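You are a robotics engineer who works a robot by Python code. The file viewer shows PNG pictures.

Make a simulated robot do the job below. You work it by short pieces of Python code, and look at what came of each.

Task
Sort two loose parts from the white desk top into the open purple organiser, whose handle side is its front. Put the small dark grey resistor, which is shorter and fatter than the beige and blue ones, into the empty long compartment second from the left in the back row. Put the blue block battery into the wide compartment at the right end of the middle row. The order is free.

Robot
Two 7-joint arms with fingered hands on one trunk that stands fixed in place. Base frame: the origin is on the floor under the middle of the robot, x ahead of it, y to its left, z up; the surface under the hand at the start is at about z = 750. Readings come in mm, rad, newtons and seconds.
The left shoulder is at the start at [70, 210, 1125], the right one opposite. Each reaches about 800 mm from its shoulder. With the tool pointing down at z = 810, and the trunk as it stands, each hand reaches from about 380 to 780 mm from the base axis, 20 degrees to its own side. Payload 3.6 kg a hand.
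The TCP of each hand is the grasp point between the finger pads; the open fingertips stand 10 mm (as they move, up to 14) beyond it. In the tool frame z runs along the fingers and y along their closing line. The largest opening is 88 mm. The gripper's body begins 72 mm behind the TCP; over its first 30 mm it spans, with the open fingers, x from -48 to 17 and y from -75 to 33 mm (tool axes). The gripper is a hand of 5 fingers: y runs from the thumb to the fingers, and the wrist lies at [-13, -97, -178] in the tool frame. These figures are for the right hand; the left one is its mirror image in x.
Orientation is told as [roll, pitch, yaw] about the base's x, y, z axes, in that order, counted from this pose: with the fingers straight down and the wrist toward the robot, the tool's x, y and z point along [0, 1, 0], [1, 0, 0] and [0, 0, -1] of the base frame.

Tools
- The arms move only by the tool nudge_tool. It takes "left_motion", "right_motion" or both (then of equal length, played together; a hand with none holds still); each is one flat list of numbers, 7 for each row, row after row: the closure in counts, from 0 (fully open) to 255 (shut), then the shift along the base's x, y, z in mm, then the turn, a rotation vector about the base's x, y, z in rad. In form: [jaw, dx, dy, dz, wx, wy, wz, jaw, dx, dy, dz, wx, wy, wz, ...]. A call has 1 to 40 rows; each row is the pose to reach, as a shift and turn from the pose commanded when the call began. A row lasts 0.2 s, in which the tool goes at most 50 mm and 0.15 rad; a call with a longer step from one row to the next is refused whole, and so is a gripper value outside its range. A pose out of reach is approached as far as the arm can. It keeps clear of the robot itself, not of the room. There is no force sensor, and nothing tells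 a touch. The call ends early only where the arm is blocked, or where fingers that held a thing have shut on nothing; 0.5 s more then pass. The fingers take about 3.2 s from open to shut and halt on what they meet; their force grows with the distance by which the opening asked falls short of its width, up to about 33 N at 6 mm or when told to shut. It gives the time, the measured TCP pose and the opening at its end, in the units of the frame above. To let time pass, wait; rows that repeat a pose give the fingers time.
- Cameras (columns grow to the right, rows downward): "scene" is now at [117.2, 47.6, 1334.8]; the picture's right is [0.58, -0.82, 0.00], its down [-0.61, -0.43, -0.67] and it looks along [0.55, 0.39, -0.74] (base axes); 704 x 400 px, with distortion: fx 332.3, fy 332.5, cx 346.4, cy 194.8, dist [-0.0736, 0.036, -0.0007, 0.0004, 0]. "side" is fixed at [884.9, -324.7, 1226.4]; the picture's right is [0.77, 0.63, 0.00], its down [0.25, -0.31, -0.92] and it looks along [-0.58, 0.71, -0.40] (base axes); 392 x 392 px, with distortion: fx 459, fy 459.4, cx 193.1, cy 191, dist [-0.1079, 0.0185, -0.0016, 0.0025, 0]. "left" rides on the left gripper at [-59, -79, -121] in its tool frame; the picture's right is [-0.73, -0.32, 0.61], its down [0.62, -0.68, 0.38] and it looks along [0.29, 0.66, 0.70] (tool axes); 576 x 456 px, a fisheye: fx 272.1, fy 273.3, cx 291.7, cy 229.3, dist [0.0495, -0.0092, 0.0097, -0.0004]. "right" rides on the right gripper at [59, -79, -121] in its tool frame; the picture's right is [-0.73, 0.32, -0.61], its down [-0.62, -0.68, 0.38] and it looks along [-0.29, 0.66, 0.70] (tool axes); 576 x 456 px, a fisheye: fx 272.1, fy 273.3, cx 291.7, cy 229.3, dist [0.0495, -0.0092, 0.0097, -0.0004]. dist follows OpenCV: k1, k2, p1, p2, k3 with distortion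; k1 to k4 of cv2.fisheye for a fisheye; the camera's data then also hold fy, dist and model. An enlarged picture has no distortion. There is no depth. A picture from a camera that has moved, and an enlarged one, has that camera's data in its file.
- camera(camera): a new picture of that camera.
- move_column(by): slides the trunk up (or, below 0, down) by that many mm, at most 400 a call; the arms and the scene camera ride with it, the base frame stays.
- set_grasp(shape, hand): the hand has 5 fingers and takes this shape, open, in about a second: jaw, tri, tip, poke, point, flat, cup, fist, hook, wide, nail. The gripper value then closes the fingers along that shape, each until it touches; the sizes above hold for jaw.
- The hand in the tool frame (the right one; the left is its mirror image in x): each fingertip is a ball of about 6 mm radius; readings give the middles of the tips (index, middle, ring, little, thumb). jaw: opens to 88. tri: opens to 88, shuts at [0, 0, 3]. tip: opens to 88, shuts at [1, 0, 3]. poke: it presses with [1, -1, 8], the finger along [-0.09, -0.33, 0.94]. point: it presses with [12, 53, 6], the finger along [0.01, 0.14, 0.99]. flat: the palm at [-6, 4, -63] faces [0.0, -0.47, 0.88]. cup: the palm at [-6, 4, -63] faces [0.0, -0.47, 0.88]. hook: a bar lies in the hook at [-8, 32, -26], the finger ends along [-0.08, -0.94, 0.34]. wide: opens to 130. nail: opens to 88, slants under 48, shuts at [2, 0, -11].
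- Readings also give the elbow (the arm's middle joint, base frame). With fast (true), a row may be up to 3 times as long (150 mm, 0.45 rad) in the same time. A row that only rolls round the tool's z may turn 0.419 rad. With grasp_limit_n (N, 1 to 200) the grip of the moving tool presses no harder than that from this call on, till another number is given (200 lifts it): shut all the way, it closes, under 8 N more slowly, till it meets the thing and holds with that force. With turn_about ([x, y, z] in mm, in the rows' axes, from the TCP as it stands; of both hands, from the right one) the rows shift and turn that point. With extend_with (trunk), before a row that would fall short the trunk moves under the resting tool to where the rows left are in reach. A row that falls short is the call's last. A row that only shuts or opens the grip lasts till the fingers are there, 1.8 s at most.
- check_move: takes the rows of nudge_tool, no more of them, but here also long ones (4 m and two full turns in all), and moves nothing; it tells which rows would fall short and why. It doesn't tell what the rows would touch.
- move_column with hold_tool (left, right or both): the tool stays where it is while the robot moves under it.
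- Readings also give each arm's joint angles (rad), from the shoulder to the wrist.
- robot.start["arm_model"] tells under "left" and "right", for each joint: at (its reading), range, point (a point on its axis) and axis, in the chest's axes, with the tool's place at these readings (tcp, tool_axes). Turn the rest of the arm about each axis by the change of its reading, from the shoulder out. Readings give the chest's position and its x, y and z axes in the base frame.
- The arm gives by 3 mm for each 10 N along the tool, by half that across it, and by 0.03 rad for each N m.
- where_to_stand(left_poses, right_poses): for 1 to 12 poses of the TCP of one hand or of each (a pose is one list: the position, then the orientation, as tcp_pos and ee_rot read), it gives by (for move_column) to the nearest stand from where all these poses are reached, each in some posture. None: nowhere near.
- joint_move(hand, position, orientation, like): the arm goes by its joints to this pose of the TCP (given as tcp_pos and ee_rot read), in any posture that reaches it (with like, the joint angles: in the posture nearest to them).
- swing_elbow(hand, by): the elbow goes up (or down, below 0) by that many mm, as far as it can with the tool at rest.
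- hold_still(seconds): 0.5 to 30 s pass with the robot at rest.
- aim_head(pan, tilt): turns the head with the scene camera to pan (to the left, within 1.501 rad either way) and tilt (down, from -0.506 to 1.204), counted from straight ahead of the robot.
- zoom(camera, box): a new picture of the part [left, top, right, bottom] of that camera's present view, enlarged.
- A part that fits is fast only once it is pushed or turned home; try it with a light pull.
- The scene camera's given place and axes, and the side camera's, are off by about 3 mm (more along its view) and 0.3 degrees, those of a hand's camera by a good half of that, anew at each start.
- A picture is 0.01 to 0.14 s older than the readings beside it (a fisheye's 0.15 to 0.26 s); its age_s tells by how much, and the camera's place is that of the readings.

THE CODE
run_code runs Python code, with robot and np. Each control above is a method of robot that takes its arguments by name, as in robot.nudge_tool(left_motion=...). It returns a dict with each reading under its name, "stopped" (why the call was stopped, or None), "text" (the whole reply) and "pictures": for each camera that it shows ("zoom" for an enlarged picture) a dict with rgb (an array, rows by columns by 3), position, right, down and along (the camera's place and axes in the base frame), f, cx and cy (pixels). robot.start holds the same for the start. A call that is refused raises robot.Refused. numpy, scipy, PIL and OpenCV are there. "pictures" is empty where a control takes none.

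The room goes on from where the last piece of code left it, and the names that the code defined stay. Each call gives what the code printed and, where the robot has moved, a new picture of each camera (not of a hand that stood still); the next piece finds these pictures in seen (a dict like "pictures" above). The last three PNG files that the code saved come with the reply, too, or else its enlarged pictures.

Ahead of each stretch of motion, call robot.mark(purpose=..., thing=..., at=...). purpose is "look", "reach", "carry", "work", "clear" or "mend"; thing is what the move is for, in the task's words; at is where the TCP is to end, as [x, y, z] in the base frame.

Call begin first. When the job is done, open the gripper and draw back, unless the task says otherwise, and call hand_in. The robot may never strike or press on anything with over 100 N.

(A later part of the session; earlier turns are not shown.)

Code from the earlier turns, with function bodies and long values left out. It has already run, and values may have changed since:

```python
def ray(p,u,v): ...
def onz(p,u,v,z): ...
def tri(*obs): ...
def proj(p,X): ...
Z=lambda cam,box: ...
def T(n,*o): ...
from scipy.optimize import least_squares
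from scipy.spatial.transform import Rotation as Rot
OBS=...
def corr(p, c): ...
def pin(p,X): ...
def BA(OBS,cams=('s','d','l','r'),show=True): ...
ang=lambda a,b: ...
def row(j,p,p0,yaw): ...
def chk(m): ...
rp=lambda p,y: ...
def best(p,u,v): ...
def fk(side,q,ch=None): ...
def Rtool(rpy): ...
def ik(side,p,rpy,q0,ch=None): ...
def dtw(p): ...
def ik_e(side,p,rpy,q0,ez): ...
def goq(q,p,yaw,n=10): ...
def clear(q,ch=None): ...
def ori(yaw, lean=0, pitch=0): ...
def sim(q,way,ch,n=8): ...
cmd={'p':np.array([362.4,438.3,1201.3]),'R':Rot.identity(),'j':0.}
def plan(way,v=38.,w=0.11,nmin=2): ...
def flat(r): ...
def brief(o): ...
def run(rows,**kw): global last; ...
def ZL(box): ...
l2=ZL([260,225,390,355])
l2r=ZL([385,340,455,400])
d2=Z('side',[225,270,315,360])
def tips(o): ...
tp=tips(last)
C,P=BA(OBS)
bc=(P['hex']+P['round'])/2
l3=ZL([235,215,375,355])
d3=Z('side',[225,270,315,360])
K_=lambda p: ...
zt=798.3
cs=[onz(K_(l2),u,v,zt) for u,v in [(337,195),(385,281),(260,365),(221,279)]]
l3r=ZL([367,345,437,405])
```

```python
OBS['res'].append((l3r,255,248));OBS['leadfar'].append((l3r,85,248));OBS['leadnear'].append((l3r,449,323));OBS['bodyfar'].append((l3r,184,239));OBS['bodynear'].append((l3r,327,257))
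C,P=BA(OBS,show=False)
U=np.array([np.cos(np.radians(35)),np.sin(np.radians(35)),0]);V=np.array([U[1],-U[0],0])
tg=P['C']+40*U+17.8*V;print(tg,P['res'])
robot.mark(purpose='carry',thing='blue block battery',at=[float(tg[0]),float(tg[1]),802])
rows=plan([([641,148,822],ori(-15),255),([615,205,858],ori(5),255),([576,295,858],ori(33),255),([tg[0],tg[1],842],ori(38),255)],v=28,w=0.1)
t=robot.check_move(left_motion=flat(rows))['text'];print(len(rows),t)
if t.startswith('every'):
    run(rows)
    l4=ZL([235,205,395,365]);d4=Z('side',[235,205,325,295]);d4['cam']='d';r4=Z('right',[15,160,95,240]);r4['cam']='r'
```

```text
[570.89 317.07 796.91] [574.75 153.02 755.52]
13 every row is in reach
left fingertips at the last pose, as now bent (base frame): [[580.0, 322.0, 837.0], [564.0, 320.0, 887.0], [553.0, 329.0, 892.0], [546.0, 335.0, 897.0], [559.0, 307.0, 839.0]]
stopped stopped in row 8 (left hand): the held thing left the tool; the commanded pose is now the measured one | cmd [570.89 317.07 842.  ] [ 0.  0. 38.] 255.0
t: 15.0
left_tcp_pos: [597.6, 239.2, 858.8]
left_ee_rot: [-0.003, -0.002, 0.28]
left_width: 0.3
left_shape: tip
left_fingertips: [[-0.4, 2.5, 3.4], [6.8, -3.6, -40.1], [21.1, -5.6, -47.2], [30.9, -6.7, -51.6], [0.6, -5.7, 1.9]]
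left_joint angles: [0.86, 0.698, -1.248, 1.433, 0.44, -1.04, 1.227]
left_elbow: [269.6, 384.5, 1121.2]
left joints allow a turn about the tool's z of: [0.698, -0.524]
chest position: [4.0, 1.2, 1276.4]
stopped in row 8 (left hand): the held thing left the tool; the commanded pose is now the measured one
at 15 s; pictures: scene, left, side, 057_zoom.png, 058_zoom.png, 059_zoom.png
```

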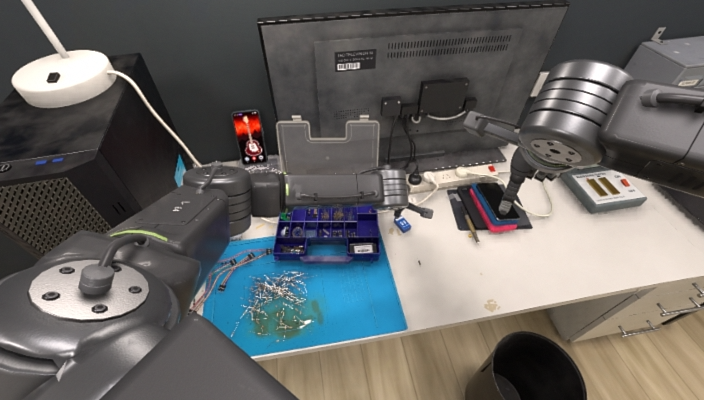

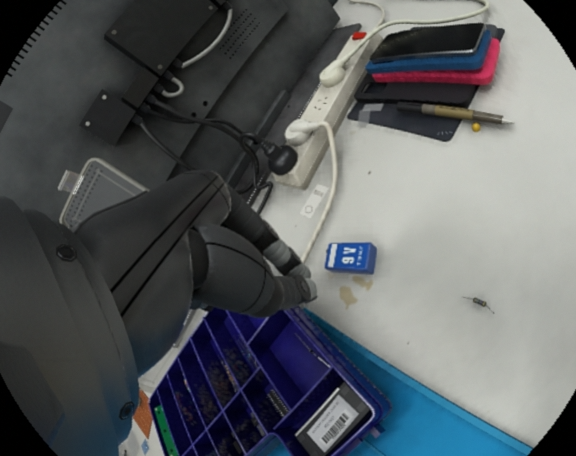

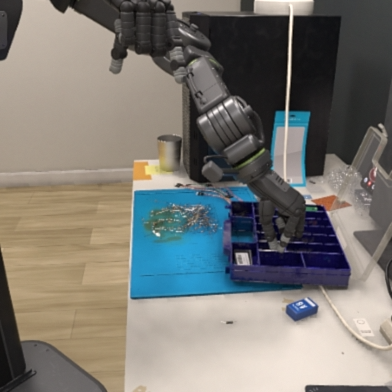

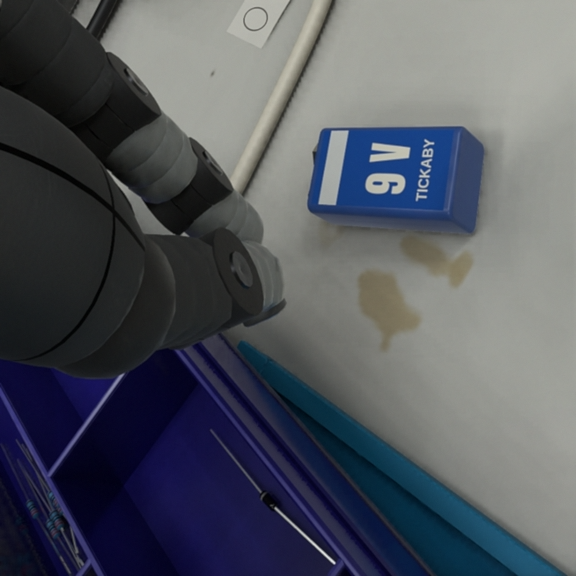

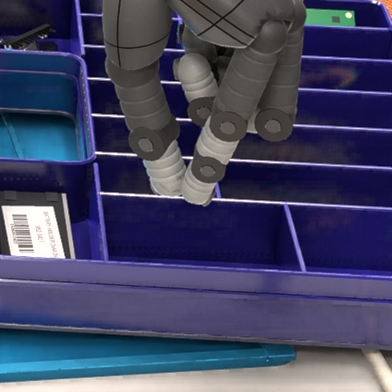

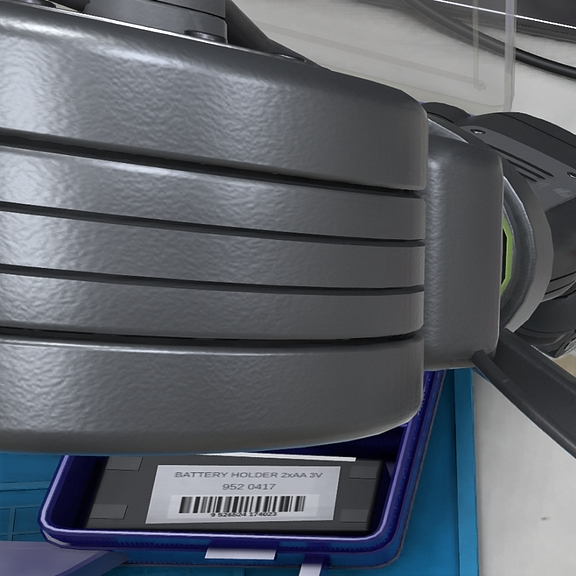

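```python
cmd['p']=np.array(last['left_tcp_pos']);cmd['R']=Rot.from_euler('xyz',last['left_ee_rot'])
l4['Rt']=cmd['R'].as_matrix()
def run(rows,**kw):
    global last
    rows=np.array(rows,float);rows[:,0]=np.round(rows[:,0])
    o=robot.nudge_tool(left_motion=flat(rows),**kw)
    if o['stopped']:
        cmd['p']=np.array(o['left_tcp_pos']);cmd['R']=Rot.from_euler('xyz',o['left_ee_rot'])
    else:
        cmd['p']=cmd['p']+rows[-1,1:4];cmd['R']=Rot.from_rotvec(rows[-1,4:])*cmd['R']
    cmd['j']=rows[-1,0];brief(o);last=o;return o
def BA(OBS,cams=('s','d','l','r'),show=True):
    names=list(OBS)
    poses=sorted({tuple(p['position']) for n in names for p,_,_ in OBS[n] if p['cam'] in 'lr'})
    n0=6*len(cams)+6*len(poses)
    x0=np.concatenate([np.zeros(n0)]+[tri(*OBS[n])[0] for n in names])
    def cam(p,x):
        c=x[6*cams.index(p['cam']):][:6]
        if p['cam'] in 'lr': c=c+x[6*len(cams)+6*poses.index(tuple(p['position'])):][:6]
        return corr(p,c)
    def res(x):
        r=[];cache={}
        for i,c in enumerate(cams):
            s=(2.5,0.0045) if c in 'sd' else (1.3,0.0025)
            r+=list(x[6*i:6*i+3]/s[0])+list(x[6*i+3:6*i+6]/s[1])
        for i in range(len(cams),len(cams)+len(poses)): r+=list(x[6*i:6*i+3]/0.4)+list(x[6*i+3:6*i+6]/0.0012)
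        for j,n in enumerate(names):
            X=x[n0+3*j:][:3]
            for p,u,v in OBS[n]:
                if id(p) not in cache: cache[id(p)]=cam(p,x)
                r+=list((pin(cache[id(p)],X)-[u,v])/1.3)
        return np.array(r)
    s=least_squares(res,x0,x_scale='jac')
    C={c:s.x[6*i:6*i+6] for i,c in enumerate(cams)}
    P={n:s.x[n0+3*j:][:3] for j,n in enumerate(names)}
    if show:
        sd=np.sqrt(np.diag(np.linalg.inv(s.jac.T@s.jac)))
        for c in cams: print(c,C[c][:3],np.degrees(C[c][3:]))
        for i,ps in enumerate(poses): print(np.array(ps),s.x[6*len(cams)+6*i:][:3])
        for j,n in enumerate(names): print(n,P[n],sd[n0+3*j:][:3],[round(float(np.linalg.norm(pin(cam(p,s.x),P[n])-[u,v])),1) for p,u,v in OBS[n]])
    return C,P
OBS['diode'].append((l4,269,501));OBS['diodetip'].append((l4,211,430));OBS['A'].append((l4,50,473))
C,P=BA(OBS)
l5=ZL([312,220,390,298]);d5=Z('side',[268,275,338,345]);d5['cam']='d';s5=Z('scene',[365,195,445,262]);s5['cam']='s'
```

```text
s [ 2.1   1.29 -1.34] [0.25 0.12 0.06]
d [0.18 0.23 0.12] [-0.03  0.   -0.02]
l [-0.97 -0.97  0.76] [-0.12 -0.01 -0.03]
r [-0.27 -1.69 -0.45] [-0.09 -0.02 -0.06]
[ 284.3  380.5 1172.3] [-0.16 -0.01  0.  ]
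[ 442.1   98.2 1113.8] [-0.03 -0.16 -0.04]
[538.4 161.2 978.3] [ 0.41 -0.15  0.13]
[550.2 110.8 952.8] [ 0.18  0.22 -0.01]
[551.  110.5 911.1] [-0.53 -0.15 -0.05]
A [588.14 347.03 794.05] [0.92 0.96 1.12] [1.3, 0.9, 1.4, 2.0, 1.1]
B [618.06 305.21 794.14] [0.96 0.94 1.16] [1.6, 1.0, 0.4, 1.3]
C [524.73 303.38 795.13] [0.89 0.91 1.09] [2.5, 1.1, 0.5, 0.2]
D [554.3  260.49 795.19] [0.9  0.89 1.11] [0.6, 1.0, 2.0, 2.1]
diode [573.75 294.93 766.2 ] [0.9  0.92 1.17] [0.4, 0.4, 1.2, 1.1]
diodetip [595.33 311.66 765.  ] [0.92 0.95 1.19] [0.5, 0.9, 0.9, 1.0]
E [565.66 332.57 794.31] [0.93 0.94 1.14] [0.7, 0.1, 0.3]
cap [652.03 356.12 764.81] [1.28 1.22 1.61] [0.3, 0.1, 0.2]
ring [644.98 266.76 753.47] [1.02 0.94 1.28] [0.4, 0.9, 1.0]
speck [560.98 211.47 752.85] [0.91 0.92 1.26] [0.4, 0.3, 0.2]
12b [551.98 533.39 792.75] [1.24 1.19 1.54] [0.5, 0.5, 0.3]
23b [571.88 504.49 793.3 ] [1.21 1.14 1.47] [0.5, 0.3, 0.4]
12f [466.88 473.25 794.34] [1.09 1.06 1.45] [0.4, 0.3, 1.0]
23f [486.59 444.24 795.28] [1.07 1.02 1.38] [0.4, 0.2, 0.3]
res [572.27 148.05 754.51] [0.87 0.84 1.18] [0.2, 0.9, 1.0, 0.7, 0.1, 0.1]
leadfar [581.31 159.48 754.67] [0.88 0.85 1.17] [0.8, 0.9, 1.0, 0.9, 0.7, 0.2]
leadnear [560.03 140.62 754.56] [0.86 0.83 1.18] [0.6, 0.7, 0.1, 0.6, 0.5, 0.3]
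bodyfar [576.33 152.07 754.8 ] [0.87 0.84 1.18] [0.4, 0.2, 1.2, 0.6, 0.8, 0.2]
bodynear [568.32 144.14 754.39] [0.86 0.83 1.19] [0.7, 1.0, 0.8, 0.5, 0.6, 0.5]
hex [643.89 151.84 801.25] [0.91 0.85 1.12] [0.2, 0.5, 1.1, 0.7, 0.7]
round [640.31 139.54 800.86] [0.91 0.84 1.13] [0.1, 0.3, 1.0, 0.6, 0.2]
ball [722.1   73.71 755.79] [1.35 1.01 1.57] [0.3, 0.1, 0.3]
at 15 s; pictures: 061_zoom.png, 062_zoom.png, 063_zoom.png
```

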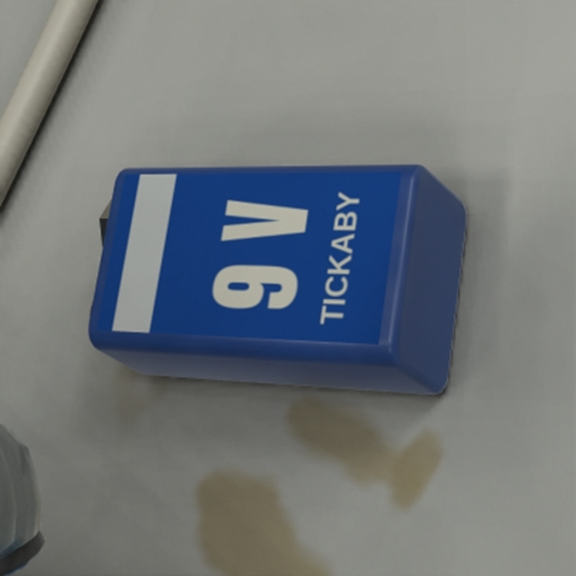

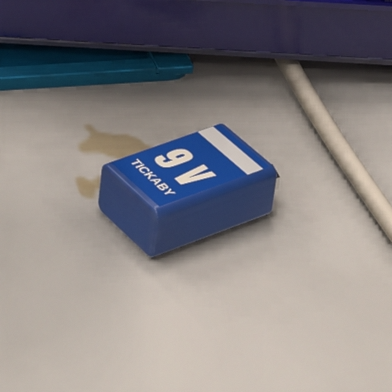

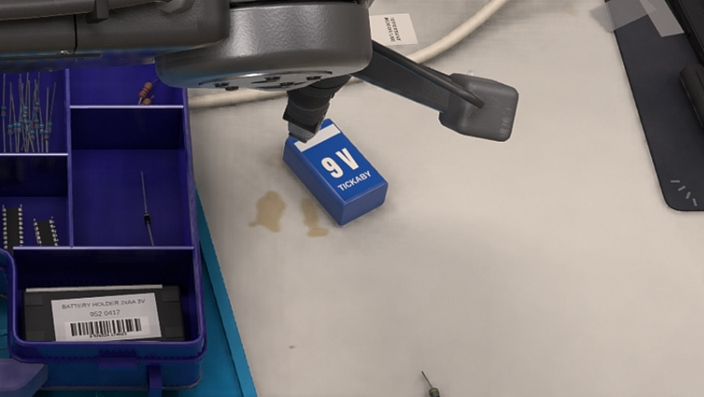

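```python
w1=T('w1',(K_(l5),112,331),(K_(d5),213,127));w2=T('w2',(K_(l5),137,175),(K_(d5),263,168.5))
w3=T('w3',(K_(l5),150,333),(K_(d5),198,132));w4=T('w4',(K_(l5),177,174),(K_(d5),248,174))
zt=np.mean([w[2] for w in (w1,w2,w3,w4)])
cs=np.array([onz(K_(l5),u,v,zt-0.8) for u,v in [(117,168),(422,164),(391,362),(87,347)]])
cd=np.array([onz(K_(d5),u,v,zt-0.8) for u,v in [(276,167),(156,211),(101,166),(222,122)]])
print(cs,cd,cs.mean(0),cd.mean(0))
for c_ in (cs,cd):
    ax=(c_[0]+c_[3]-c_[1]-c_[2])/2;print(np.linalg.norm(ax),np.degrees(np.arctan2(ax[1],ax[0])),np.linalg.norm(c_[0]-c_[3]))
print(np.degrees(np.arctan2(*(w2+w4-w1-w3)[[1,0]])))
uv=lambda X:np.array([(np.array(X)-P['C'])@U,(np.array(X)-P['C'])@V,X[2]])
print([uv(x) for x in cs]);print({n:uv(P[n]) for n in ('A','B','D','diode','diodetip')})
print('cable',onz(K_(l5),5,180,756),onz(K_(l5),75,10,756))
print('org wall',uv(onz(K_(s5),205,300,775)),uv(onz(K_(s5),194,240,795)))
```

```text
w1 [645.12 262.42 768.78] [0.2, 0.2]
w2 [665.56 253.58 769.02] [0.39, 0.39]
w3 [642.77 257.05 768.89] [0.08, 0.08]
w4 [663.27 247.96 769.11] [0.12, 0.12]
[[668.81 257.07 768.15]
 [650.81 216.06 768.15]
 [627.61 227.02 768.15]
 [644.79 267.08 768.15]] [[667.72 257.19 768.15]
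 [649.76 216.92 768.15]
 [627.66 225.14 768.15]
 [645.75 266.91 768.15]] [648.01 241.81 768.15] [647.72 241.54 768.15]
44.18609610734211 66.54269006758425 26.0222967902918
44.80740824408155 66.28257774219247 24.025736765003774
-23.65735626783903
[array([ 91.47, 120.58, 768.15]), array([ 53.2 , 143.85, 768.15]), array([ 40.48, 121.56, 768.15]), array([ 77.53,  98.6 , 768.15])]
{'A': array([ 76.99,   0.62, 794.05]), 'B': array([ 77.51,  52.03, 794.14]), 'D': array([ -0.37,  52.1 , 795.19]), 'diode': array([ 35.31,  35.04, 766.2 ]), 'diodetip': array([ 62.58,  33.71, 765.  ])}
cable [682.8  281.69 756.  ] [706.22 263.97 756.  ]
org wall [-13.24  57.57 775.  ] [  3.96  52.58 795.  ]
at 15 s; pictures: none, as the robot has not moved
```

```python
bc=np.array([647.9,241.7,0]);bax=np.array([np.cos(np.radians(66.4)),np.sin(np.radians(66.4)),0]);g=bc+4*bax
robot.mark(purpose='mend',thing='blue block battery',at=[float(g[0]),float(g[1]),765])
o=robot.set_grasp(shape='tri',hand='left');cmd['j']=0.;brief(o)
rows=plan([([640,244,835],ori(-15),80),([g[0],g[1],800],ori(-23.6),118),([g[0],g[1],786],ori(-23.6),125)],v=20,w=0.1)
t=robot.check_move(left_motion=flat(np.r_[rows,[rows[-1]+[0,0,0,-22,0,0,0]]]))['text'];print(len(rows),t)
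if t.startswith('every'):
    run(rows)
    l6=ZL([235,205,395,365]);d6=Z('side',[262,262,338,338]);d6['cam']='d';print(tips(last))
```

```text
stopped None | cmd [597.6 239.2 858.8] [-0.17 -0.11 16.04] 0.0
t: 15.9
left_tcp_pos: [597.7, 239.0, 858.6]
left_ee_rot: [-0.001, 0.0, 0.28]
left_width: 80.5
left_shape: tri
left_fingertips: [[-5.8, 43.9, 4.6], [7.4, 47.5, 2.6], [21.1, -5.6, -47.2], [29.6, -6.5, -52.7], [-0.2, -49.8, 1.5]]
left_joint angles: [0.862, 0.698, -1.25, 1.433, 0.442, -1.042, 1.225]
left_elbow: [269.6, 384.5, 1121.2]
chest position: [4.2, 1.0, 1276.4]
10 every row is in reach
left fingertips at the last pose, as now bent (base frame): [[688.0, 222.0, 760.0], [697.0, 232.0, 761.0], [653.0, 266.0, 811.0], [656.0, 275.0, 816.0], [605.0, 264.0, 763.0]]
stopped None | cmd [649.5  245.37 786.  ] [  0.    0.  -23.6] 125.0
t: 19.3
left_tcp_pos: [650.4, 244.8, 786.9]
left_ee_rot: [0.0, -0.002, -0.412]
left_width: 44.1
left_shape: tri
left_fingertips: [[-7.0, 27.9, 2.9], [8.5, 27.4, 3.0], [21.1, -5.6, -47.2], [31.0, -7.1, -52.1], [-0.3, -28.9, 1.8]]
left_joint angles: [0.92, 0.422, -1.248, 0.602, 1.501, -0.494, -0.464]
left_elbow: [307.2, 309.8, 1106.5]
left joints allow a turn about the tool's z of: [0.0, 0.0]
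chest position: [4.4, 0.9, 1276.4]
[[673.17 227.21 784.06]
 [678.92 241.61 783.95]
 [653.63 266.41 834.09]
 [656.21 276.09 838.99]
 [623.8  256.1  785.04]]
at 19 s; pictures: scene, left, side, 067_zoom.png, 068_zoom.png
```

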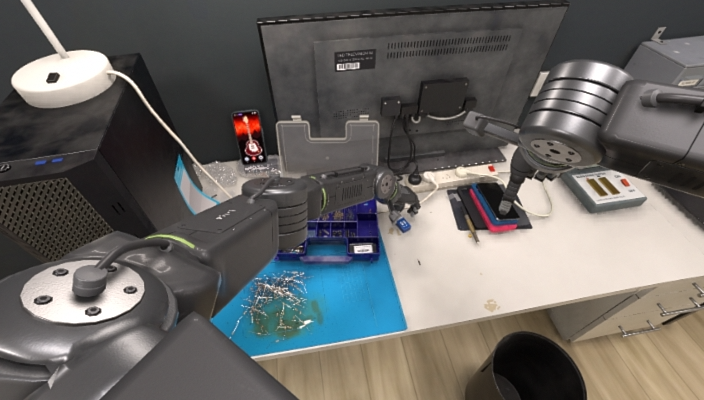

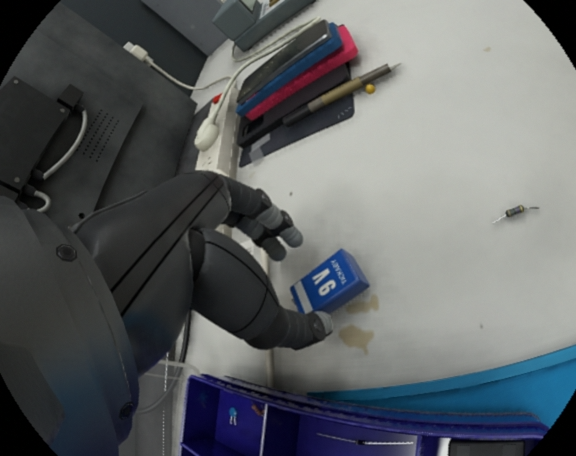

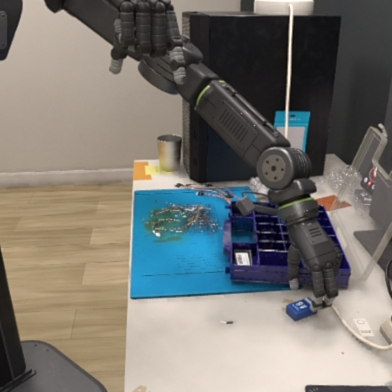

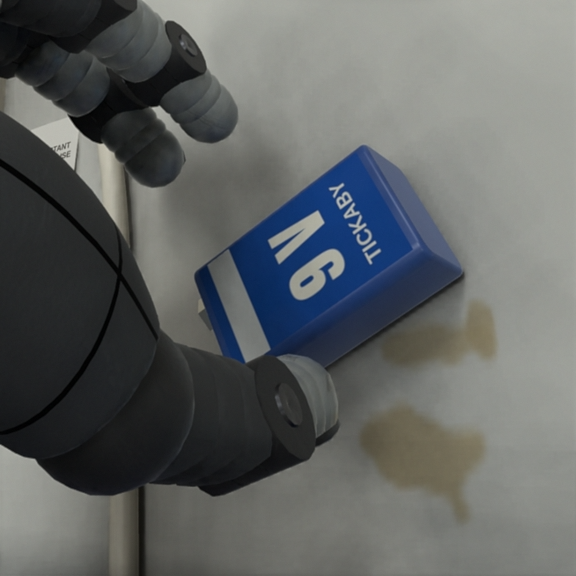

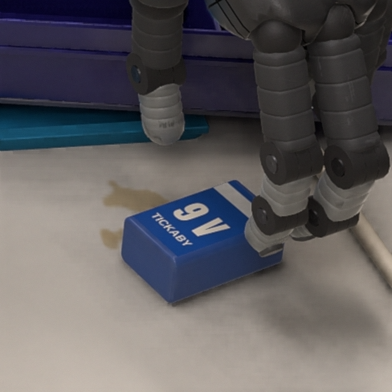

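```python
print([pin(K_(l6),w) for w in (w2,w4)], onz(K_(l6),207,266,768.9),w2)
rows=plan([([g[0]+0.3,g[1],763],ori(-23.6),125)],v=10)
t=robot.check_move(left_motion=flat(rows))['text'];print(len(rows),t)
if t.startswith('every'):
    o=run(rows)
    if not o['stopped'] and abs(o['left_tcp_pos'][2]-763.5)<2.2:
        run([[255,0,0,0,0,0,0]],grasp_limit_n=6)
    l7=ZL([235,205,375,345]);d7=Z('side',[262,262,338,338]);d7['cam']='d';print(tips(last))
```

```text
[array([208.88, 268.82]), array([230.55, 251.  ])] [666.45 253.44 768.9 ] [665.56 253.58 769.02]
5 every row is in reach
left fingertips at the last pose, as now bent (base frame): [[673.0, 227.0, 760.0], [679.0, 241.0, 760.0], [653.0, 266.0, 810.0], [656.0, 276.0, 815.0], [624.0, 256.0, 761.0]]
stopped None | cmd [649.8  245.37 763.  ] [  0.    0.  -23.6] 125.0
t: 21.9
left_tcp_pos: [649.4, 243.5, 761.3]
left_ee_rot: [0.0, -0.002, -0.412]
left_width: 44.1
left_shape: tri
left_fingertips: [[-7.0, 27.9, 2.9], [8.5, 27.4, 3.0], [21.1, -5.6, -47.2], [31.0, -7.1, -52.1], [-0.3, -28.9, 1.8]]
left_joint angles: [0.86, 0.213, -0.559, 0.283, 1.154, -0.574, -0.852]
left_elbow: [315.6, 257.9, 1096.8]
left joints allow a turn about the tool's z of: [0.0, 0.0]
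chest position: [4.8, 1.8, 1275.1]
[[672.17 225.91 758.46]
 [677.92 240.31 758.35]
 [652.63 265.11 808.49]
 [655.21 274.79 813.39]
 [622.8  254.8  759.44]]
at 22 s; pictures: scene, left, side, 072_zoom.png, 073_zoom.png
```

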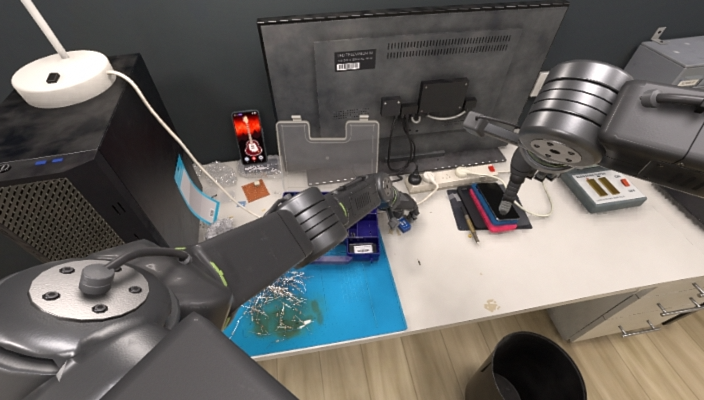

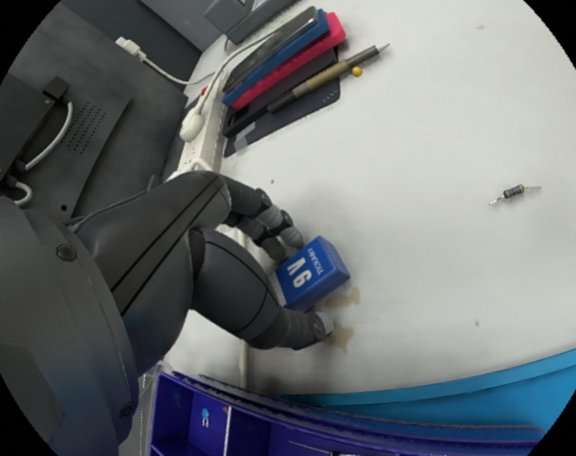

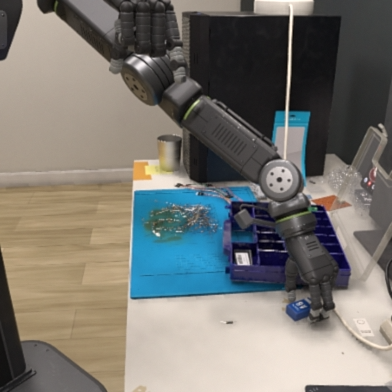

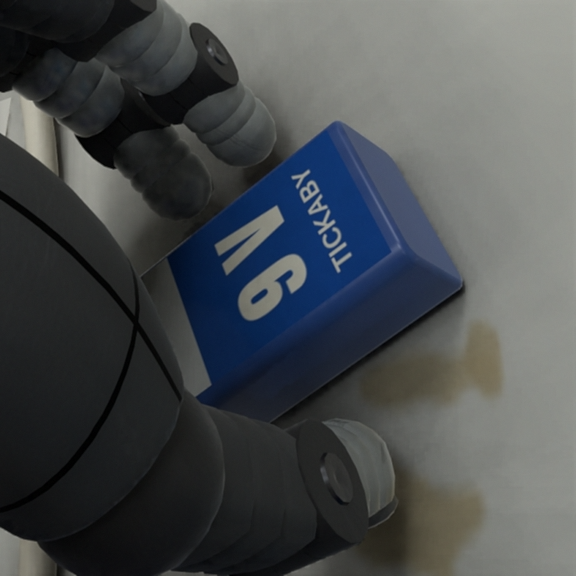

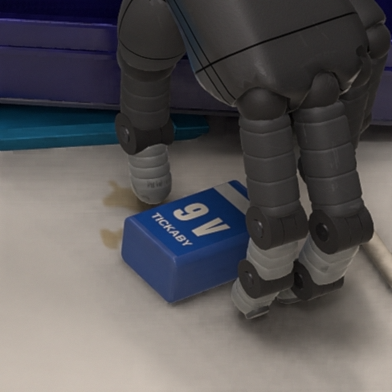

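```python
print(l6['position'],l7['position'])
print([pin(K_(l7),w) for w in (w3,w4)])
T('w3',(K_(l7),212,385),(K_(d7),213,187));T('w4',(K_(l7),168,258),(K_(d5),248,174));print(w3,w4)
T('index',(K_(l7),243,133),(K_(d7),249,297));T('index before',(K_(l6),210,114),(K_(d6),263,234))
print(pin(K_(d7),tips(last)[0]),pin(K_(d7),tips(last)[4]))
```

```text
[555.2 223.1 907.2] [553.8 219.9 882.8]
[array([202.59, 396.6 ]), array([157.43, 268.52])]
w3 [642.68 255.36 769.49] [0.74, 0.74]
w4 [663.22 246.27 769.36] [0.87, 0.87]
[642.77 257.05 768.89] [663.27 247.96 769.11]
index [671.71 223.92 760.9 ] [0.39, 0.39]
index before [673.14 226.69 784.38] [0.52, 0.52]
[251.53 301.34] [152.3  190.52]
at 22 s; pictures: none, as the robot has not moved
```

```python
run([[255,0,0,0,0,0,0]],grasp_limit_n=6)
l8=ZL([235,205,375,345]);d8=Z('side',[262,262,338,338]);d8['cam']='d';print(tips(last))
```

```text
stopped None | cmd [649.8  245.37 763.  ] [  0.    0.  -23.6] 255.0
t: 23.9
left_tcp_pos: [649.4, 243.5, 761.3]
left_ee_rot: [0.0, 0.0, -0.412]
left_width: 22.3
left_shape: tri
left_fingertips: [[-7.4, 16.2, 3.5], [7.3, 15.1, 2.7], [20.6, -5.9, -51.2], [30.2, -6.8, -55.5], [0.0, -18.8, 2.1]]
left_joint angles: [0.859, 0.213, -0.559, 0.283, 1.154, -0.572, -0.852]
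left_elbow: [315.6, 257.9, 1096.8]
left joints allow a turn about the tool's z of: [0.0, 0.0]
chest position: [4.8, 1.8, 1275.1]
[[661.28 230.23 757.8 ]
 [666.16 244.14 758.6 ]
 [652.24 264.74 812.5 ]
 [655.26 273.9  816.8 ]
 [632.17 251.03 759.2 ]]
at 24 s; pictures: scene, left, side, 076_zoom.png, 077_zoom.png
```

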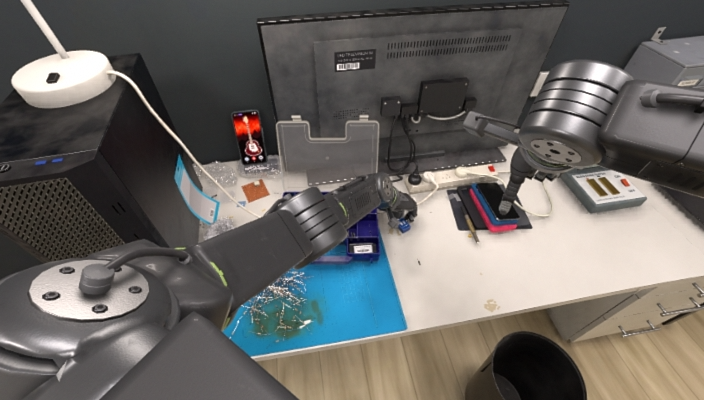

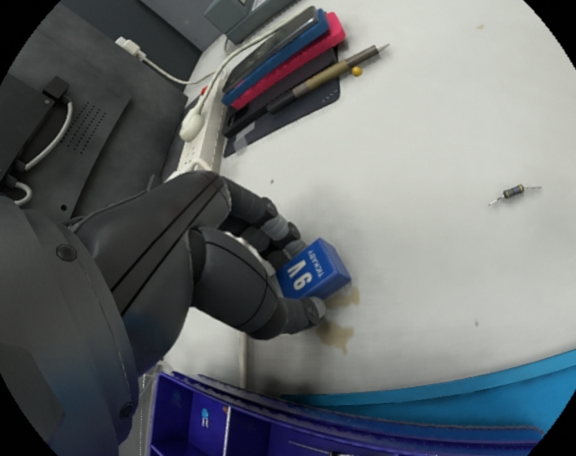

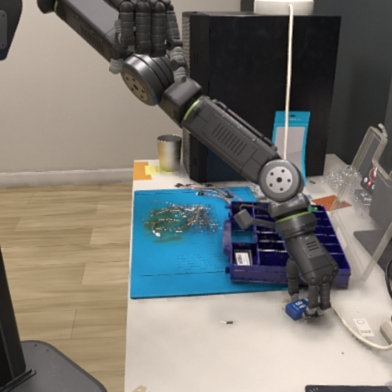

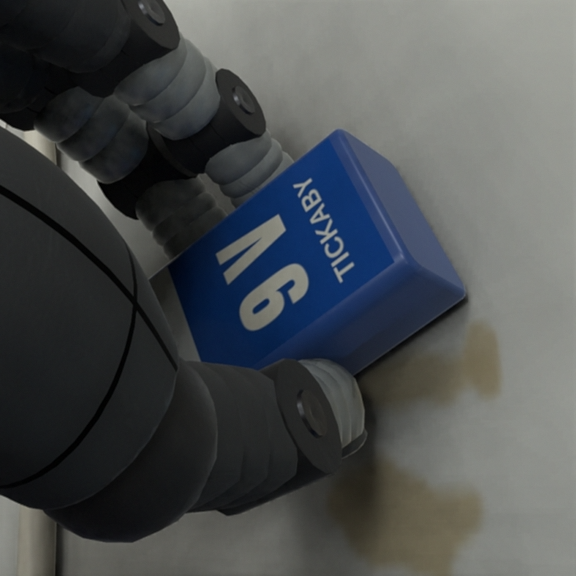

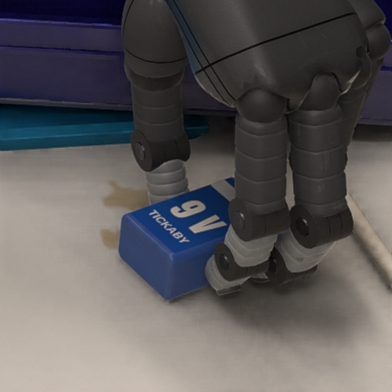

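```python
tg=P['C']+45*U+18*V
robot.mark(purpose='carry',thing='blue block battery',at=[float(tg[0]),float(tg[1]),803])
run([[255,0,0,z,0,0,0] for z in (3,8,15,23,30)],grasp_limit_n=6)
l9=ZL([235,205,375,345]);d9=Z('side',[262,250,338,326]);d9['cam']='d';print(tips(last))
```

```text
stopped None | cmd [649.8  245.37 793.  ] [  0.    0.  -23.6] 255.0
t: 25.8
left_tcp_pos: [651.1, 244.8, 793.0]
left_ee_rot: [0.0, 0.0, -0.412]
left_width: 22.0
left_shape: tri
left_fingertips: [[-7.4, 16.2, 3.5], [7.3, 15.1, 2.7], [21.5, -3.9, -55.6], [31.2, -4.4, -58.5], [0.0, -18.8, 2.1]]
left_joint angles: [0.761, 0.342, -0.63, 0.66, 0.995, -0.686, -0.517]
left_elbow: [289.7, 294.8, 1078.1]
left joints allow a turn about the tool's z of: [0.0, -1.396]
chest position: [4.8, 2.0, 1275.1]
[[662.98 231.53 789.5 ]
 [667.86 245.44 790.3 ]
 [656.14 266.06 848.6 ]
 [659.56 275.15 851.5 ]
 [633.87 252.33 790.9 ]]
at 26 s; pictures: scene, left, side, 080_zoom.png, 081_zoom.png
```

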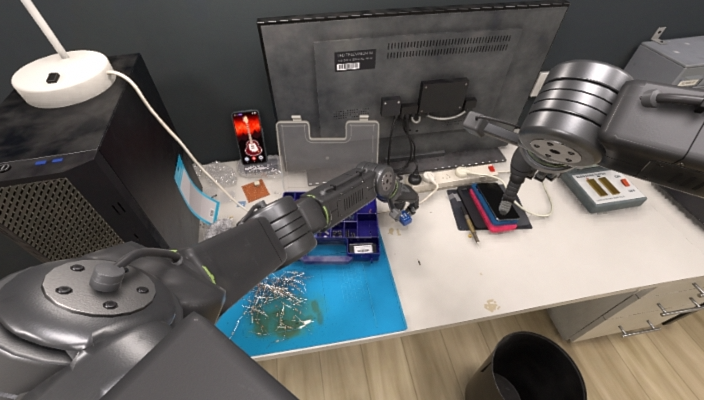

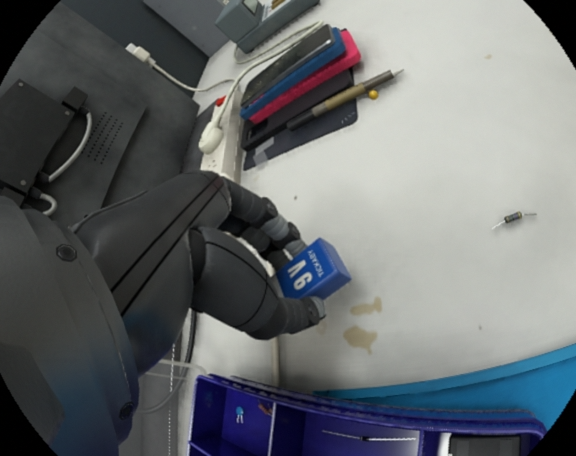

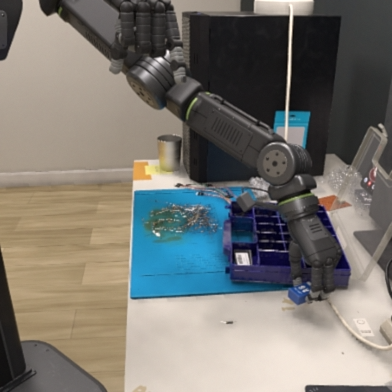

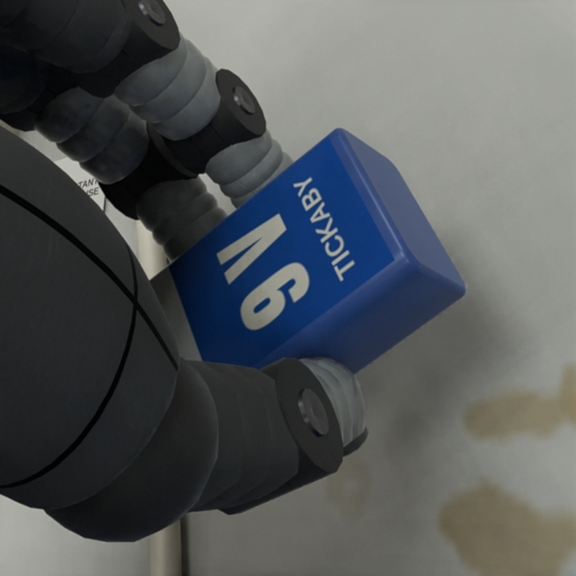

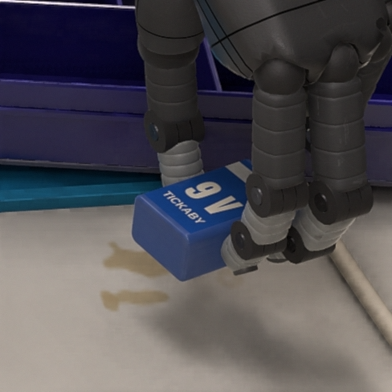

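```python
Rt_=Rtool(last['left_ee_rot']);tc=np.array([650.5,245.0,793.0])
tl=lambda X:Rt_.T@(X-tc)
b1=tl(T('f top',(K_(l9),339,128),(K_(d9),183,237)));b2=tl(T('t top',(K_(l9),408,258),(K_(d9),137,195)));b3=tl(T('t low',(K_(l9),466,291),(K_(d9),133,238)));b4=tl(T('w3',(K_(l9),169,267),(K_(d9),275,207)))
print(b1,b2,b3,b4)
at=lambda u,v,z: np.r_[(P['C']+u*U+v*V)[:2],z]
ch=np.array(last['chest position'])
way=[(at(68,112,822),ori(-28,4),255),(at(50,62,837),ori(-45,22),255),(at(36,21,832),ori(-57,37),255),(at(35,19,823),ori(-57.5,38),255)]
sim(np.array(last['left_joint angles']),[(str(i),w[0],w[1]) for i,w in enumerate(way)],ch)
rows=plan(way,v=18,w=0.085)
t=robot.check_move(left_motion=flat(np.r_[rows,[rows[-1]+[0,0,0,-20,0,0,0]]]))['text'];print(len(rows),t)
if t.startswith('every'):
    robot.mark(purpose='carry',thing='blue block battery',at=[float(x) for x in at(35,19,804)])
    run(rows,grasp_limit_n=6)
    l10=ZL([235,175,425,365]);d10=Z('side',[235,205,325,295]);d10['cam']='d';r10=Z('right',[15,160,95,240]);r10['cam']='r';print([uv(x) for x in tips(last)])
```

```text
f top [649.5  217.43 800.18] [0.68, 0.68]
t top [628.4  227.42 800.1 ] [0.44, 0.44]
t low [628.35 227.51 783.67] [0.28, 0.28]
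w3 [663.97 249.39 799.63] [0.38, 0.38]
[-25.66  10.12  -7.18] [-24.96 -13.21  -7.1 ] [-24.9  -13.3    9.33] [ 9.41 10.58 -6.63]
0         [ 0.72  0.43 -0.66  0.88  0.93 -0.76 -0.45] [ 277.6   323.5  1074.95] min clear 224 end 224 err 0.0
1         [ 0.53  0.67 -0.71  1.31  0.82 -0.69 -0.56] [ 218.17  386.74 1068.67] min clear 155 end 155 err 0.0
2         [ 0.36  0.83 -0.74  1.48  0.73 -0.43 -0.69] [ 169.8   424.26 1075.76] min clear 109 end 109 err 0.0
3         [ 0.34  0.82 -0.74  1.46  0.71 -0.39 -0.71] [ 167.76  422.21 1072.62] min clear 109 end 111 err 0.0
14 every row is in reach
left fingertips at the last pose, as now bent (base frame): [[571.0, 292.0, 797.0], [580.0, 298.0, 805.0], [548.0, 301.0, 859.0], [552.0, 305.0, 869.0], [556.0, 324.0, 802.0]]
stopped None | cmd [564.29 307.89 823.  ] [ 38.    0.  -57.5] 255.0
t: 29.1
left_tcp_pos: [564.5, 307.6, 824.0]
left_ee_rot: [0.658, -0.001, -0.999]
left_width: 22.0
left_shape: tri
left_fingertips: [[-7.4, 16.2, 3.5], [7.3, 15.1, 2.7], [21.5, -3.9, -55.6], [31.2, -4.4, -58.5], [0.0, -18.8, 2.1]]
left_joint angles: [0.34, 0.822, -0.731, 1.466, 0.71, -0.403, -0.707]
left_elbow: [164.1, 418.4, 1071.8]
left joints allow a turn about the tool's z of: [3.665, -1.047]
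chest position: [2.5, 1.9, 1274.6]
[array([ 30.66,  35.41, 816.72]), array([ 41.83,  34.73, 826.34]), array([ 18.18,  14.74, 881.14]), array([ 24.1 ,  14.46, 889.36]), array([ 37.02,   0.62, 822.32])]
at 29 s; pictures: scene, left, side, 085_zoom.png, 086_zoom.png, 087_zoom.png
```

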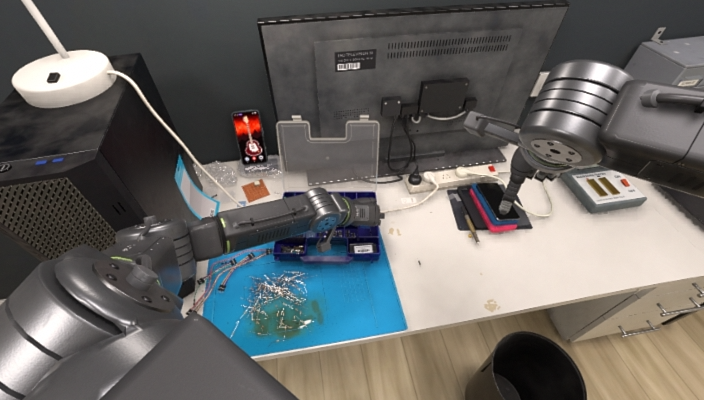

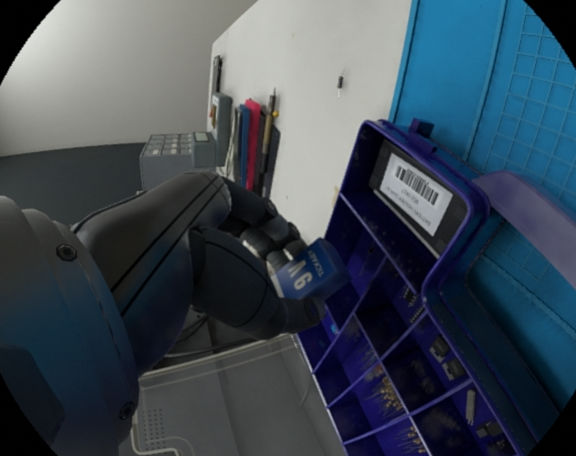

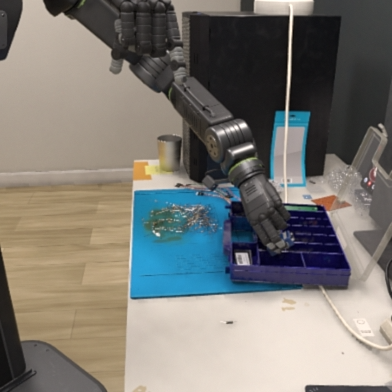

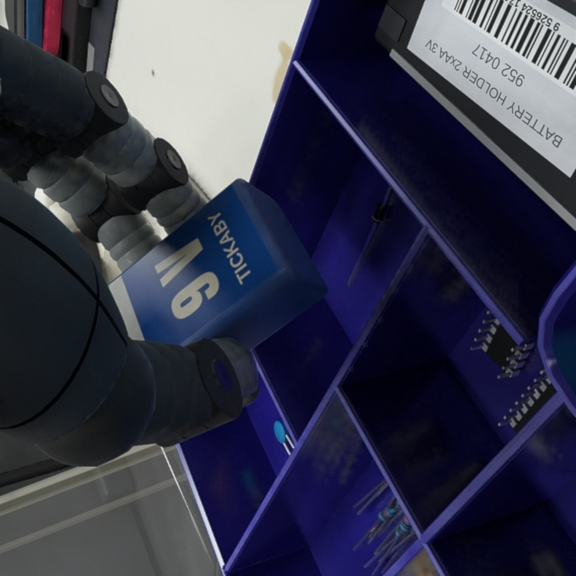

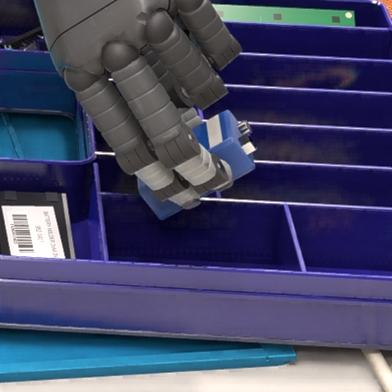

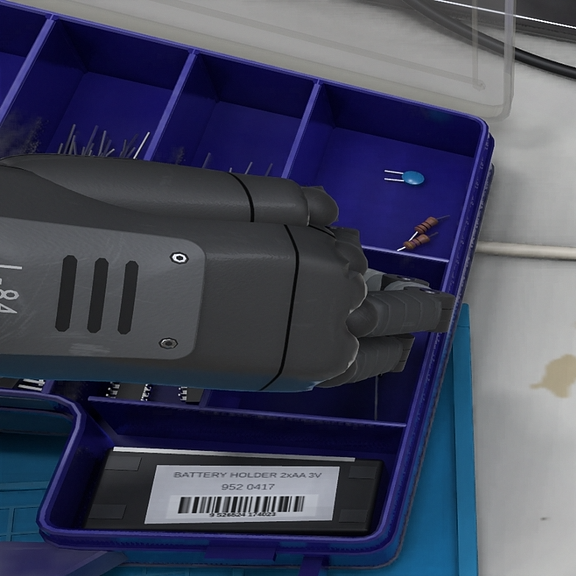

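```python
print({n:pin(K_(l10),P[n]) for n in ('A','C','D','diode')})
for n,(u_,v_) in {'A':(336,387),'C':(427,228),'D':(296,63)}.items(): print(n,uv(onz(K_(l10),u_,v_,P[n][2])))
Rn=Rtool(last['left_ee_rot']);tn=np.array(last['left_tcp_pos'])
for b_i in (b1,b2,b3): print(uv(tn+Rn@b_i),pin(K_(l10),tn+Rn@b_i))
print(uv(T('ftop',(K_(l10),240,179),(K_(d10),138,190))))
```

```text
{'A': array([281.8 , 440.56]), 'C': array([404.  , 226.25]), 'D': array([277.29,  61.56]), 'diode': array([363.54, 211.59])}
A [ 45.09  -4.56 794.05]
C [ -3.95  -4.26 795.13]
D [ -4.44  45.44 795.19]
[  9.93  28.51 814.  ] [233.53 170.59]
[ 11.44   5.23 814.34] [279.81 260.83]
[ 21.54   5.55 801.38] [320.52 284.81]
ftop [550.26 287.99 813.  ] [0.79, 0.79]
[ 12.09  27.25 813.  ]
at 29 s; pictures: none, as the robot has not moved
```

```python
print({n:pin(K_(d10),P[n]) for n in ('A','B','C','D')})
print(l10['position'],tn+Rn@np.array([-59,-79,-121]),Rn.T@(l10['position']-tn),Rn.T@l10['along'])
print(Rt_.T@(l9['position']-tc),Rt_.T@l9['along'])
OBS['C'].append((l10,427,228));OBS['D'].append((l10,296,63));OBS['E'].append((l10,336,387));OBS['diode'].append((l10,381,212))
C,P=BA(OBS)
for b_i in (b1,b2,b3): print(uv(tn+Rn@b_i),pin(K_(l10),tn+Rn@b_i))
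print(uv(T('ftop',(K_(l10),240,179),(K_(d10),138,190))))
```

```text
{'A': array([285.24, 203.24]), 'B': array([305.16, 271.37]), 'C': array([100.22, 193.28]), 'D': array([106.7 , 261.27])}
[421.  310.3 882.1] [420.24 308.78 883.58] [ -58.74  -79.87 -118.94] [0.29 0.66 0.69]
[ -58.41  -78.48 -121.9 ] [0.29 0.66 0.7 ]
s [ 1.65  2.29 -1.75] [0.28 0.16 0.14]
d [ 1.47  0.9  -0.41] [-0.   -0.06  0.06]
l [-1.28  0.96 -0.22] [-0.11  0.    0.03]
r [-0.26 -0.35 -1.37] [-0.06  0.02  0.02]
[ 284.3  380.5 1172.3] [-0.38  0.15  0.01]
[421.  310.3 882.1] [0.2  0.43 0.29]
[ 442.1   98.2 1113.8] [-0.02 -0.03 -0.13]
[538.4 161.2 978.3] [ 0.68 -0.29  0.14]
[550.2 110.8 952.8] [ 0.06  0.13 -0.29]
[551.  110.5 911.1] [-0.68 -0.33 -0.17]
A [587.85 349.62 792.21] [0.7  0.6  0.93] [1.2, 0.9, 1.3, 2.1, 0.8]
B [617.98 307.77 792.16] [0.74 0.59 0.96] [1.7, 1.0, 0.5, 1.2]
C [524.41 305.79 793.24] [0.66 0.55 0.85] [2.4, 1.2, 0.5, 0.4, 0.1]
D [554.24 262.96 792.96] [0.67 0.56 0.87] [0.8, 0.7, 1.9, 2.3, 1.0]
diode [573.46 297.38 764.06] [0.68 0.56 0.92] [0.2, 1.0, 1.5, 1.4, 1.0]
diodetip [595.1  314.19 763.01] [0.71 0.6  0.99] [0.6, 1.0, 0.8, 1.2]
E [565.37 335.1  792.42] [0.72 0.56 0.89] [0.8, 0.2, 0.5, 0.2]
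cap [651.86 358.82 762.87] [1.12 0.95 1.46] [0.3, 0.1, 0.3]
ring [645.   269.28 751.34] [0.81 0.61 1.09] [0.5, 0.8, 0.9]
speck [560.93 213.75 750.62] [0.69 0.64 1.07] [0.4, 0.2, 0.1]
12b [551.46 536.3  790.91] [1.06 0.86 1.39] [0.5, 0.6, 0.5]
23b [571.44 507.38 791.43] [1.03 0.79 1.31] [0.4, 0.2, 0.4]
12f [466.27 475.93 792.52] [0.89 0.73 1.31] [0.5, 0.4, 1.0]
23f [486.06 446.88 793.44] [0.87 0.68 1.24] [0.5, 0.3, 0.4]
res [572.35 150.16 752.26] [0.64 0.58 0.98] [0.2, 0.9, 1.0, 0.7, 0.2, 0.2]
leadfar [581.42 161.66 752.45] [0.64 0.58 0.97] [0.8, 1.0, 1.1, 0.9, 0.6, 0.2]
leadnear [560.04 142.68 752.31] [0.64 0.58 0.99] [0.8, 0.7, 0.1, 0.9, 0.5, 0.2]
bodyfar [576.42 154.2  752.56] [0.64 0.58 0.98] [0.4, 0.2, 1.4, 0.7, 0.7, 0.2]
bodynear [568.38 146.23 752.13] [0.64 0.58 0.99] [0.7, 1.0, 0.7, 0.5, 0.6, 0.5]
hex [644.24 154.04 799.18] [0.68 0.57 0.92] [0.3, 0.5, 1.0, 1.1, 0.8]
round [640.68 141.69 798.77] [0.67 0.57 0.93] [0.3, 0.2, 0.8, 0.9, 0.6]
ball [722.69  75.82 753.36] [1.19 0.82 1.41] [0.3, 0.2, 0.3]
[  8.8   30.67 814.  ] [237.83 161.34]
[ 10.32   7.38 814.34] [284.88 251.31]
[ 20.41   7.7  801.38] [325.49 276.19]
ftop [551.56 288.94 812.95] [0.06, 0.06]
[ 12.58  29.38 812.95]
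at 29 s; pictures: none, as the robot has not moved
```

```python
run(plan([(cmd['p']+0.5*V+[0,0,-20.5],cmd['R'],255)],v=8),grasp_limit_n=6)
l11=ZL([235,175,425,365]);d11=Z('side',[235,205,325,295]);d11['cam']='d';print([uv(x) for x in tips(last)])
```

```text
stopped None | cmd [564.58 307.48 802.5 ] [ 38.    0.  -57.5] 255.0
t: 30.5
left_tcp_pos: [564.9, 308.0, 804.0]
left_ee_rot: [0.658, -0.001, -0.999]
left_width: 22.4
left_shape: tri
left_fingertips: [[-8.3, 15.4, 3.1], [7.3, 15.1, 2.7], [21.5, -3.9, -55.6], [31.2, -4.4, -58.5], [-2.1, -19.1, 2.3]]
left_joint angles: [0.347, 0.791, -0.759, 1.393, 0.721, -0.353, -0.735]
left_elbow: [167.4, 414.8, 1065.0]
left joints allow a turn about the tool's z of: [3.665, -1.047]
chest position: [2.4, 1.9, 1274.6]
[array([ 29.17,  36.63, 796.49]), array([ 41.27,  36.79, 806.34]), array([ 17.61,  16.8 , 861.14]), array([ 23.53,  16.52, 869.36]), array([ 34.93,   2.32, 800.88])]
at 31 s; pictures: scene, left, side, 090_zoom.png, 091_zoom.png
```

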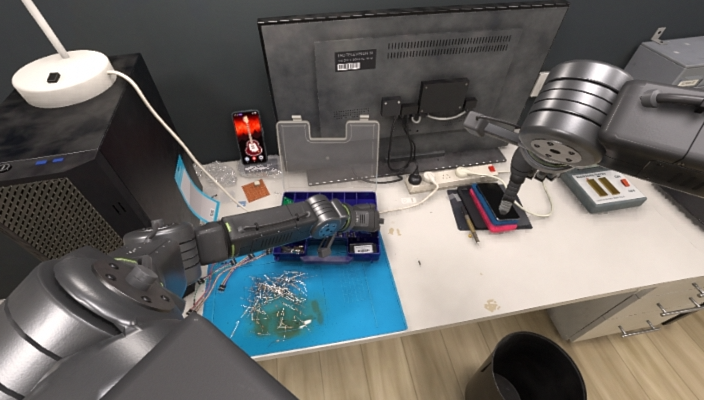

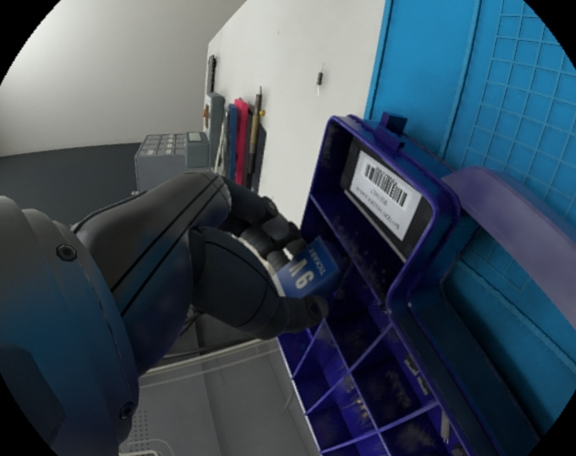

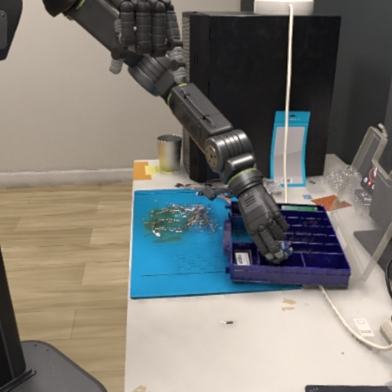

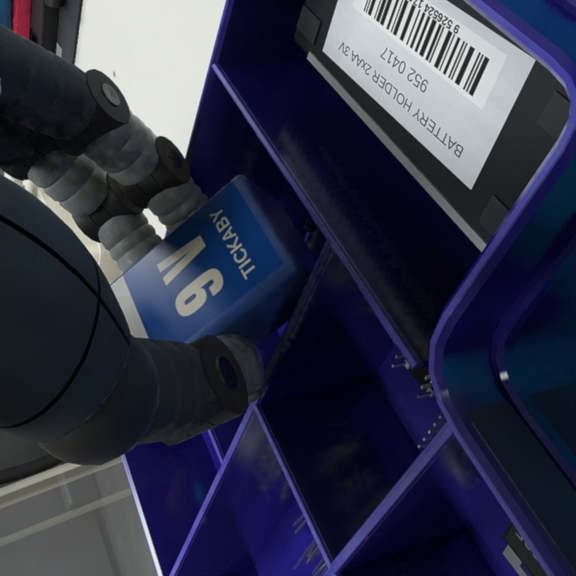

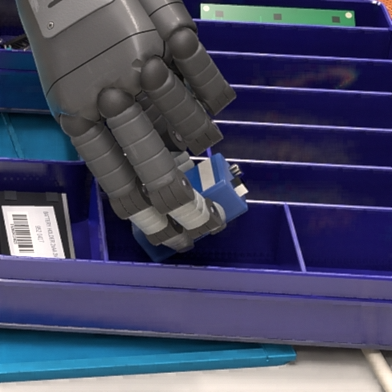

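```python
up=at(28,40,850)
robot.mark(purpose='clear',thing='blue block battery',at=[float(x) for x in up])
run([[160,0,0,0,0,0,0]])
d12=Z('side',[235,205,325,295]);l12=ZL([235,175,425,365])
```

```text
stopped None | cmd [564.58 307.48 802.5 ] [ 38.    0.  -57.5] 160.0
t: 32.1
left_tcp_pos: [564.9, 307.7, 804.1]
left_ee_rot: [0.658, -0.001, -0.999]
left_width: 32.1
left_shape: tri
left_fingertips: [[-8.5, 22.3, 4.2], [7.5, 21.9, 2.9], [20.9, -6.2, -47.4], [31.6, -6.7, -52.1], [0.4, -22.6, 3.2]]
left_joint angles: [0.347, 0.791, -0.759, 1.395, 0.721, -0.353, -0.735]
left_elbow: [167.4, 414.8, 1065.0]
left joints allow a turn about the tool's z of: [3.665, -1.047]
chest position: [2.4, 1.8, 1274.6]
at 32 s; pictures: scene, left, side, 094_zoom.png, 095_zoom.png
```

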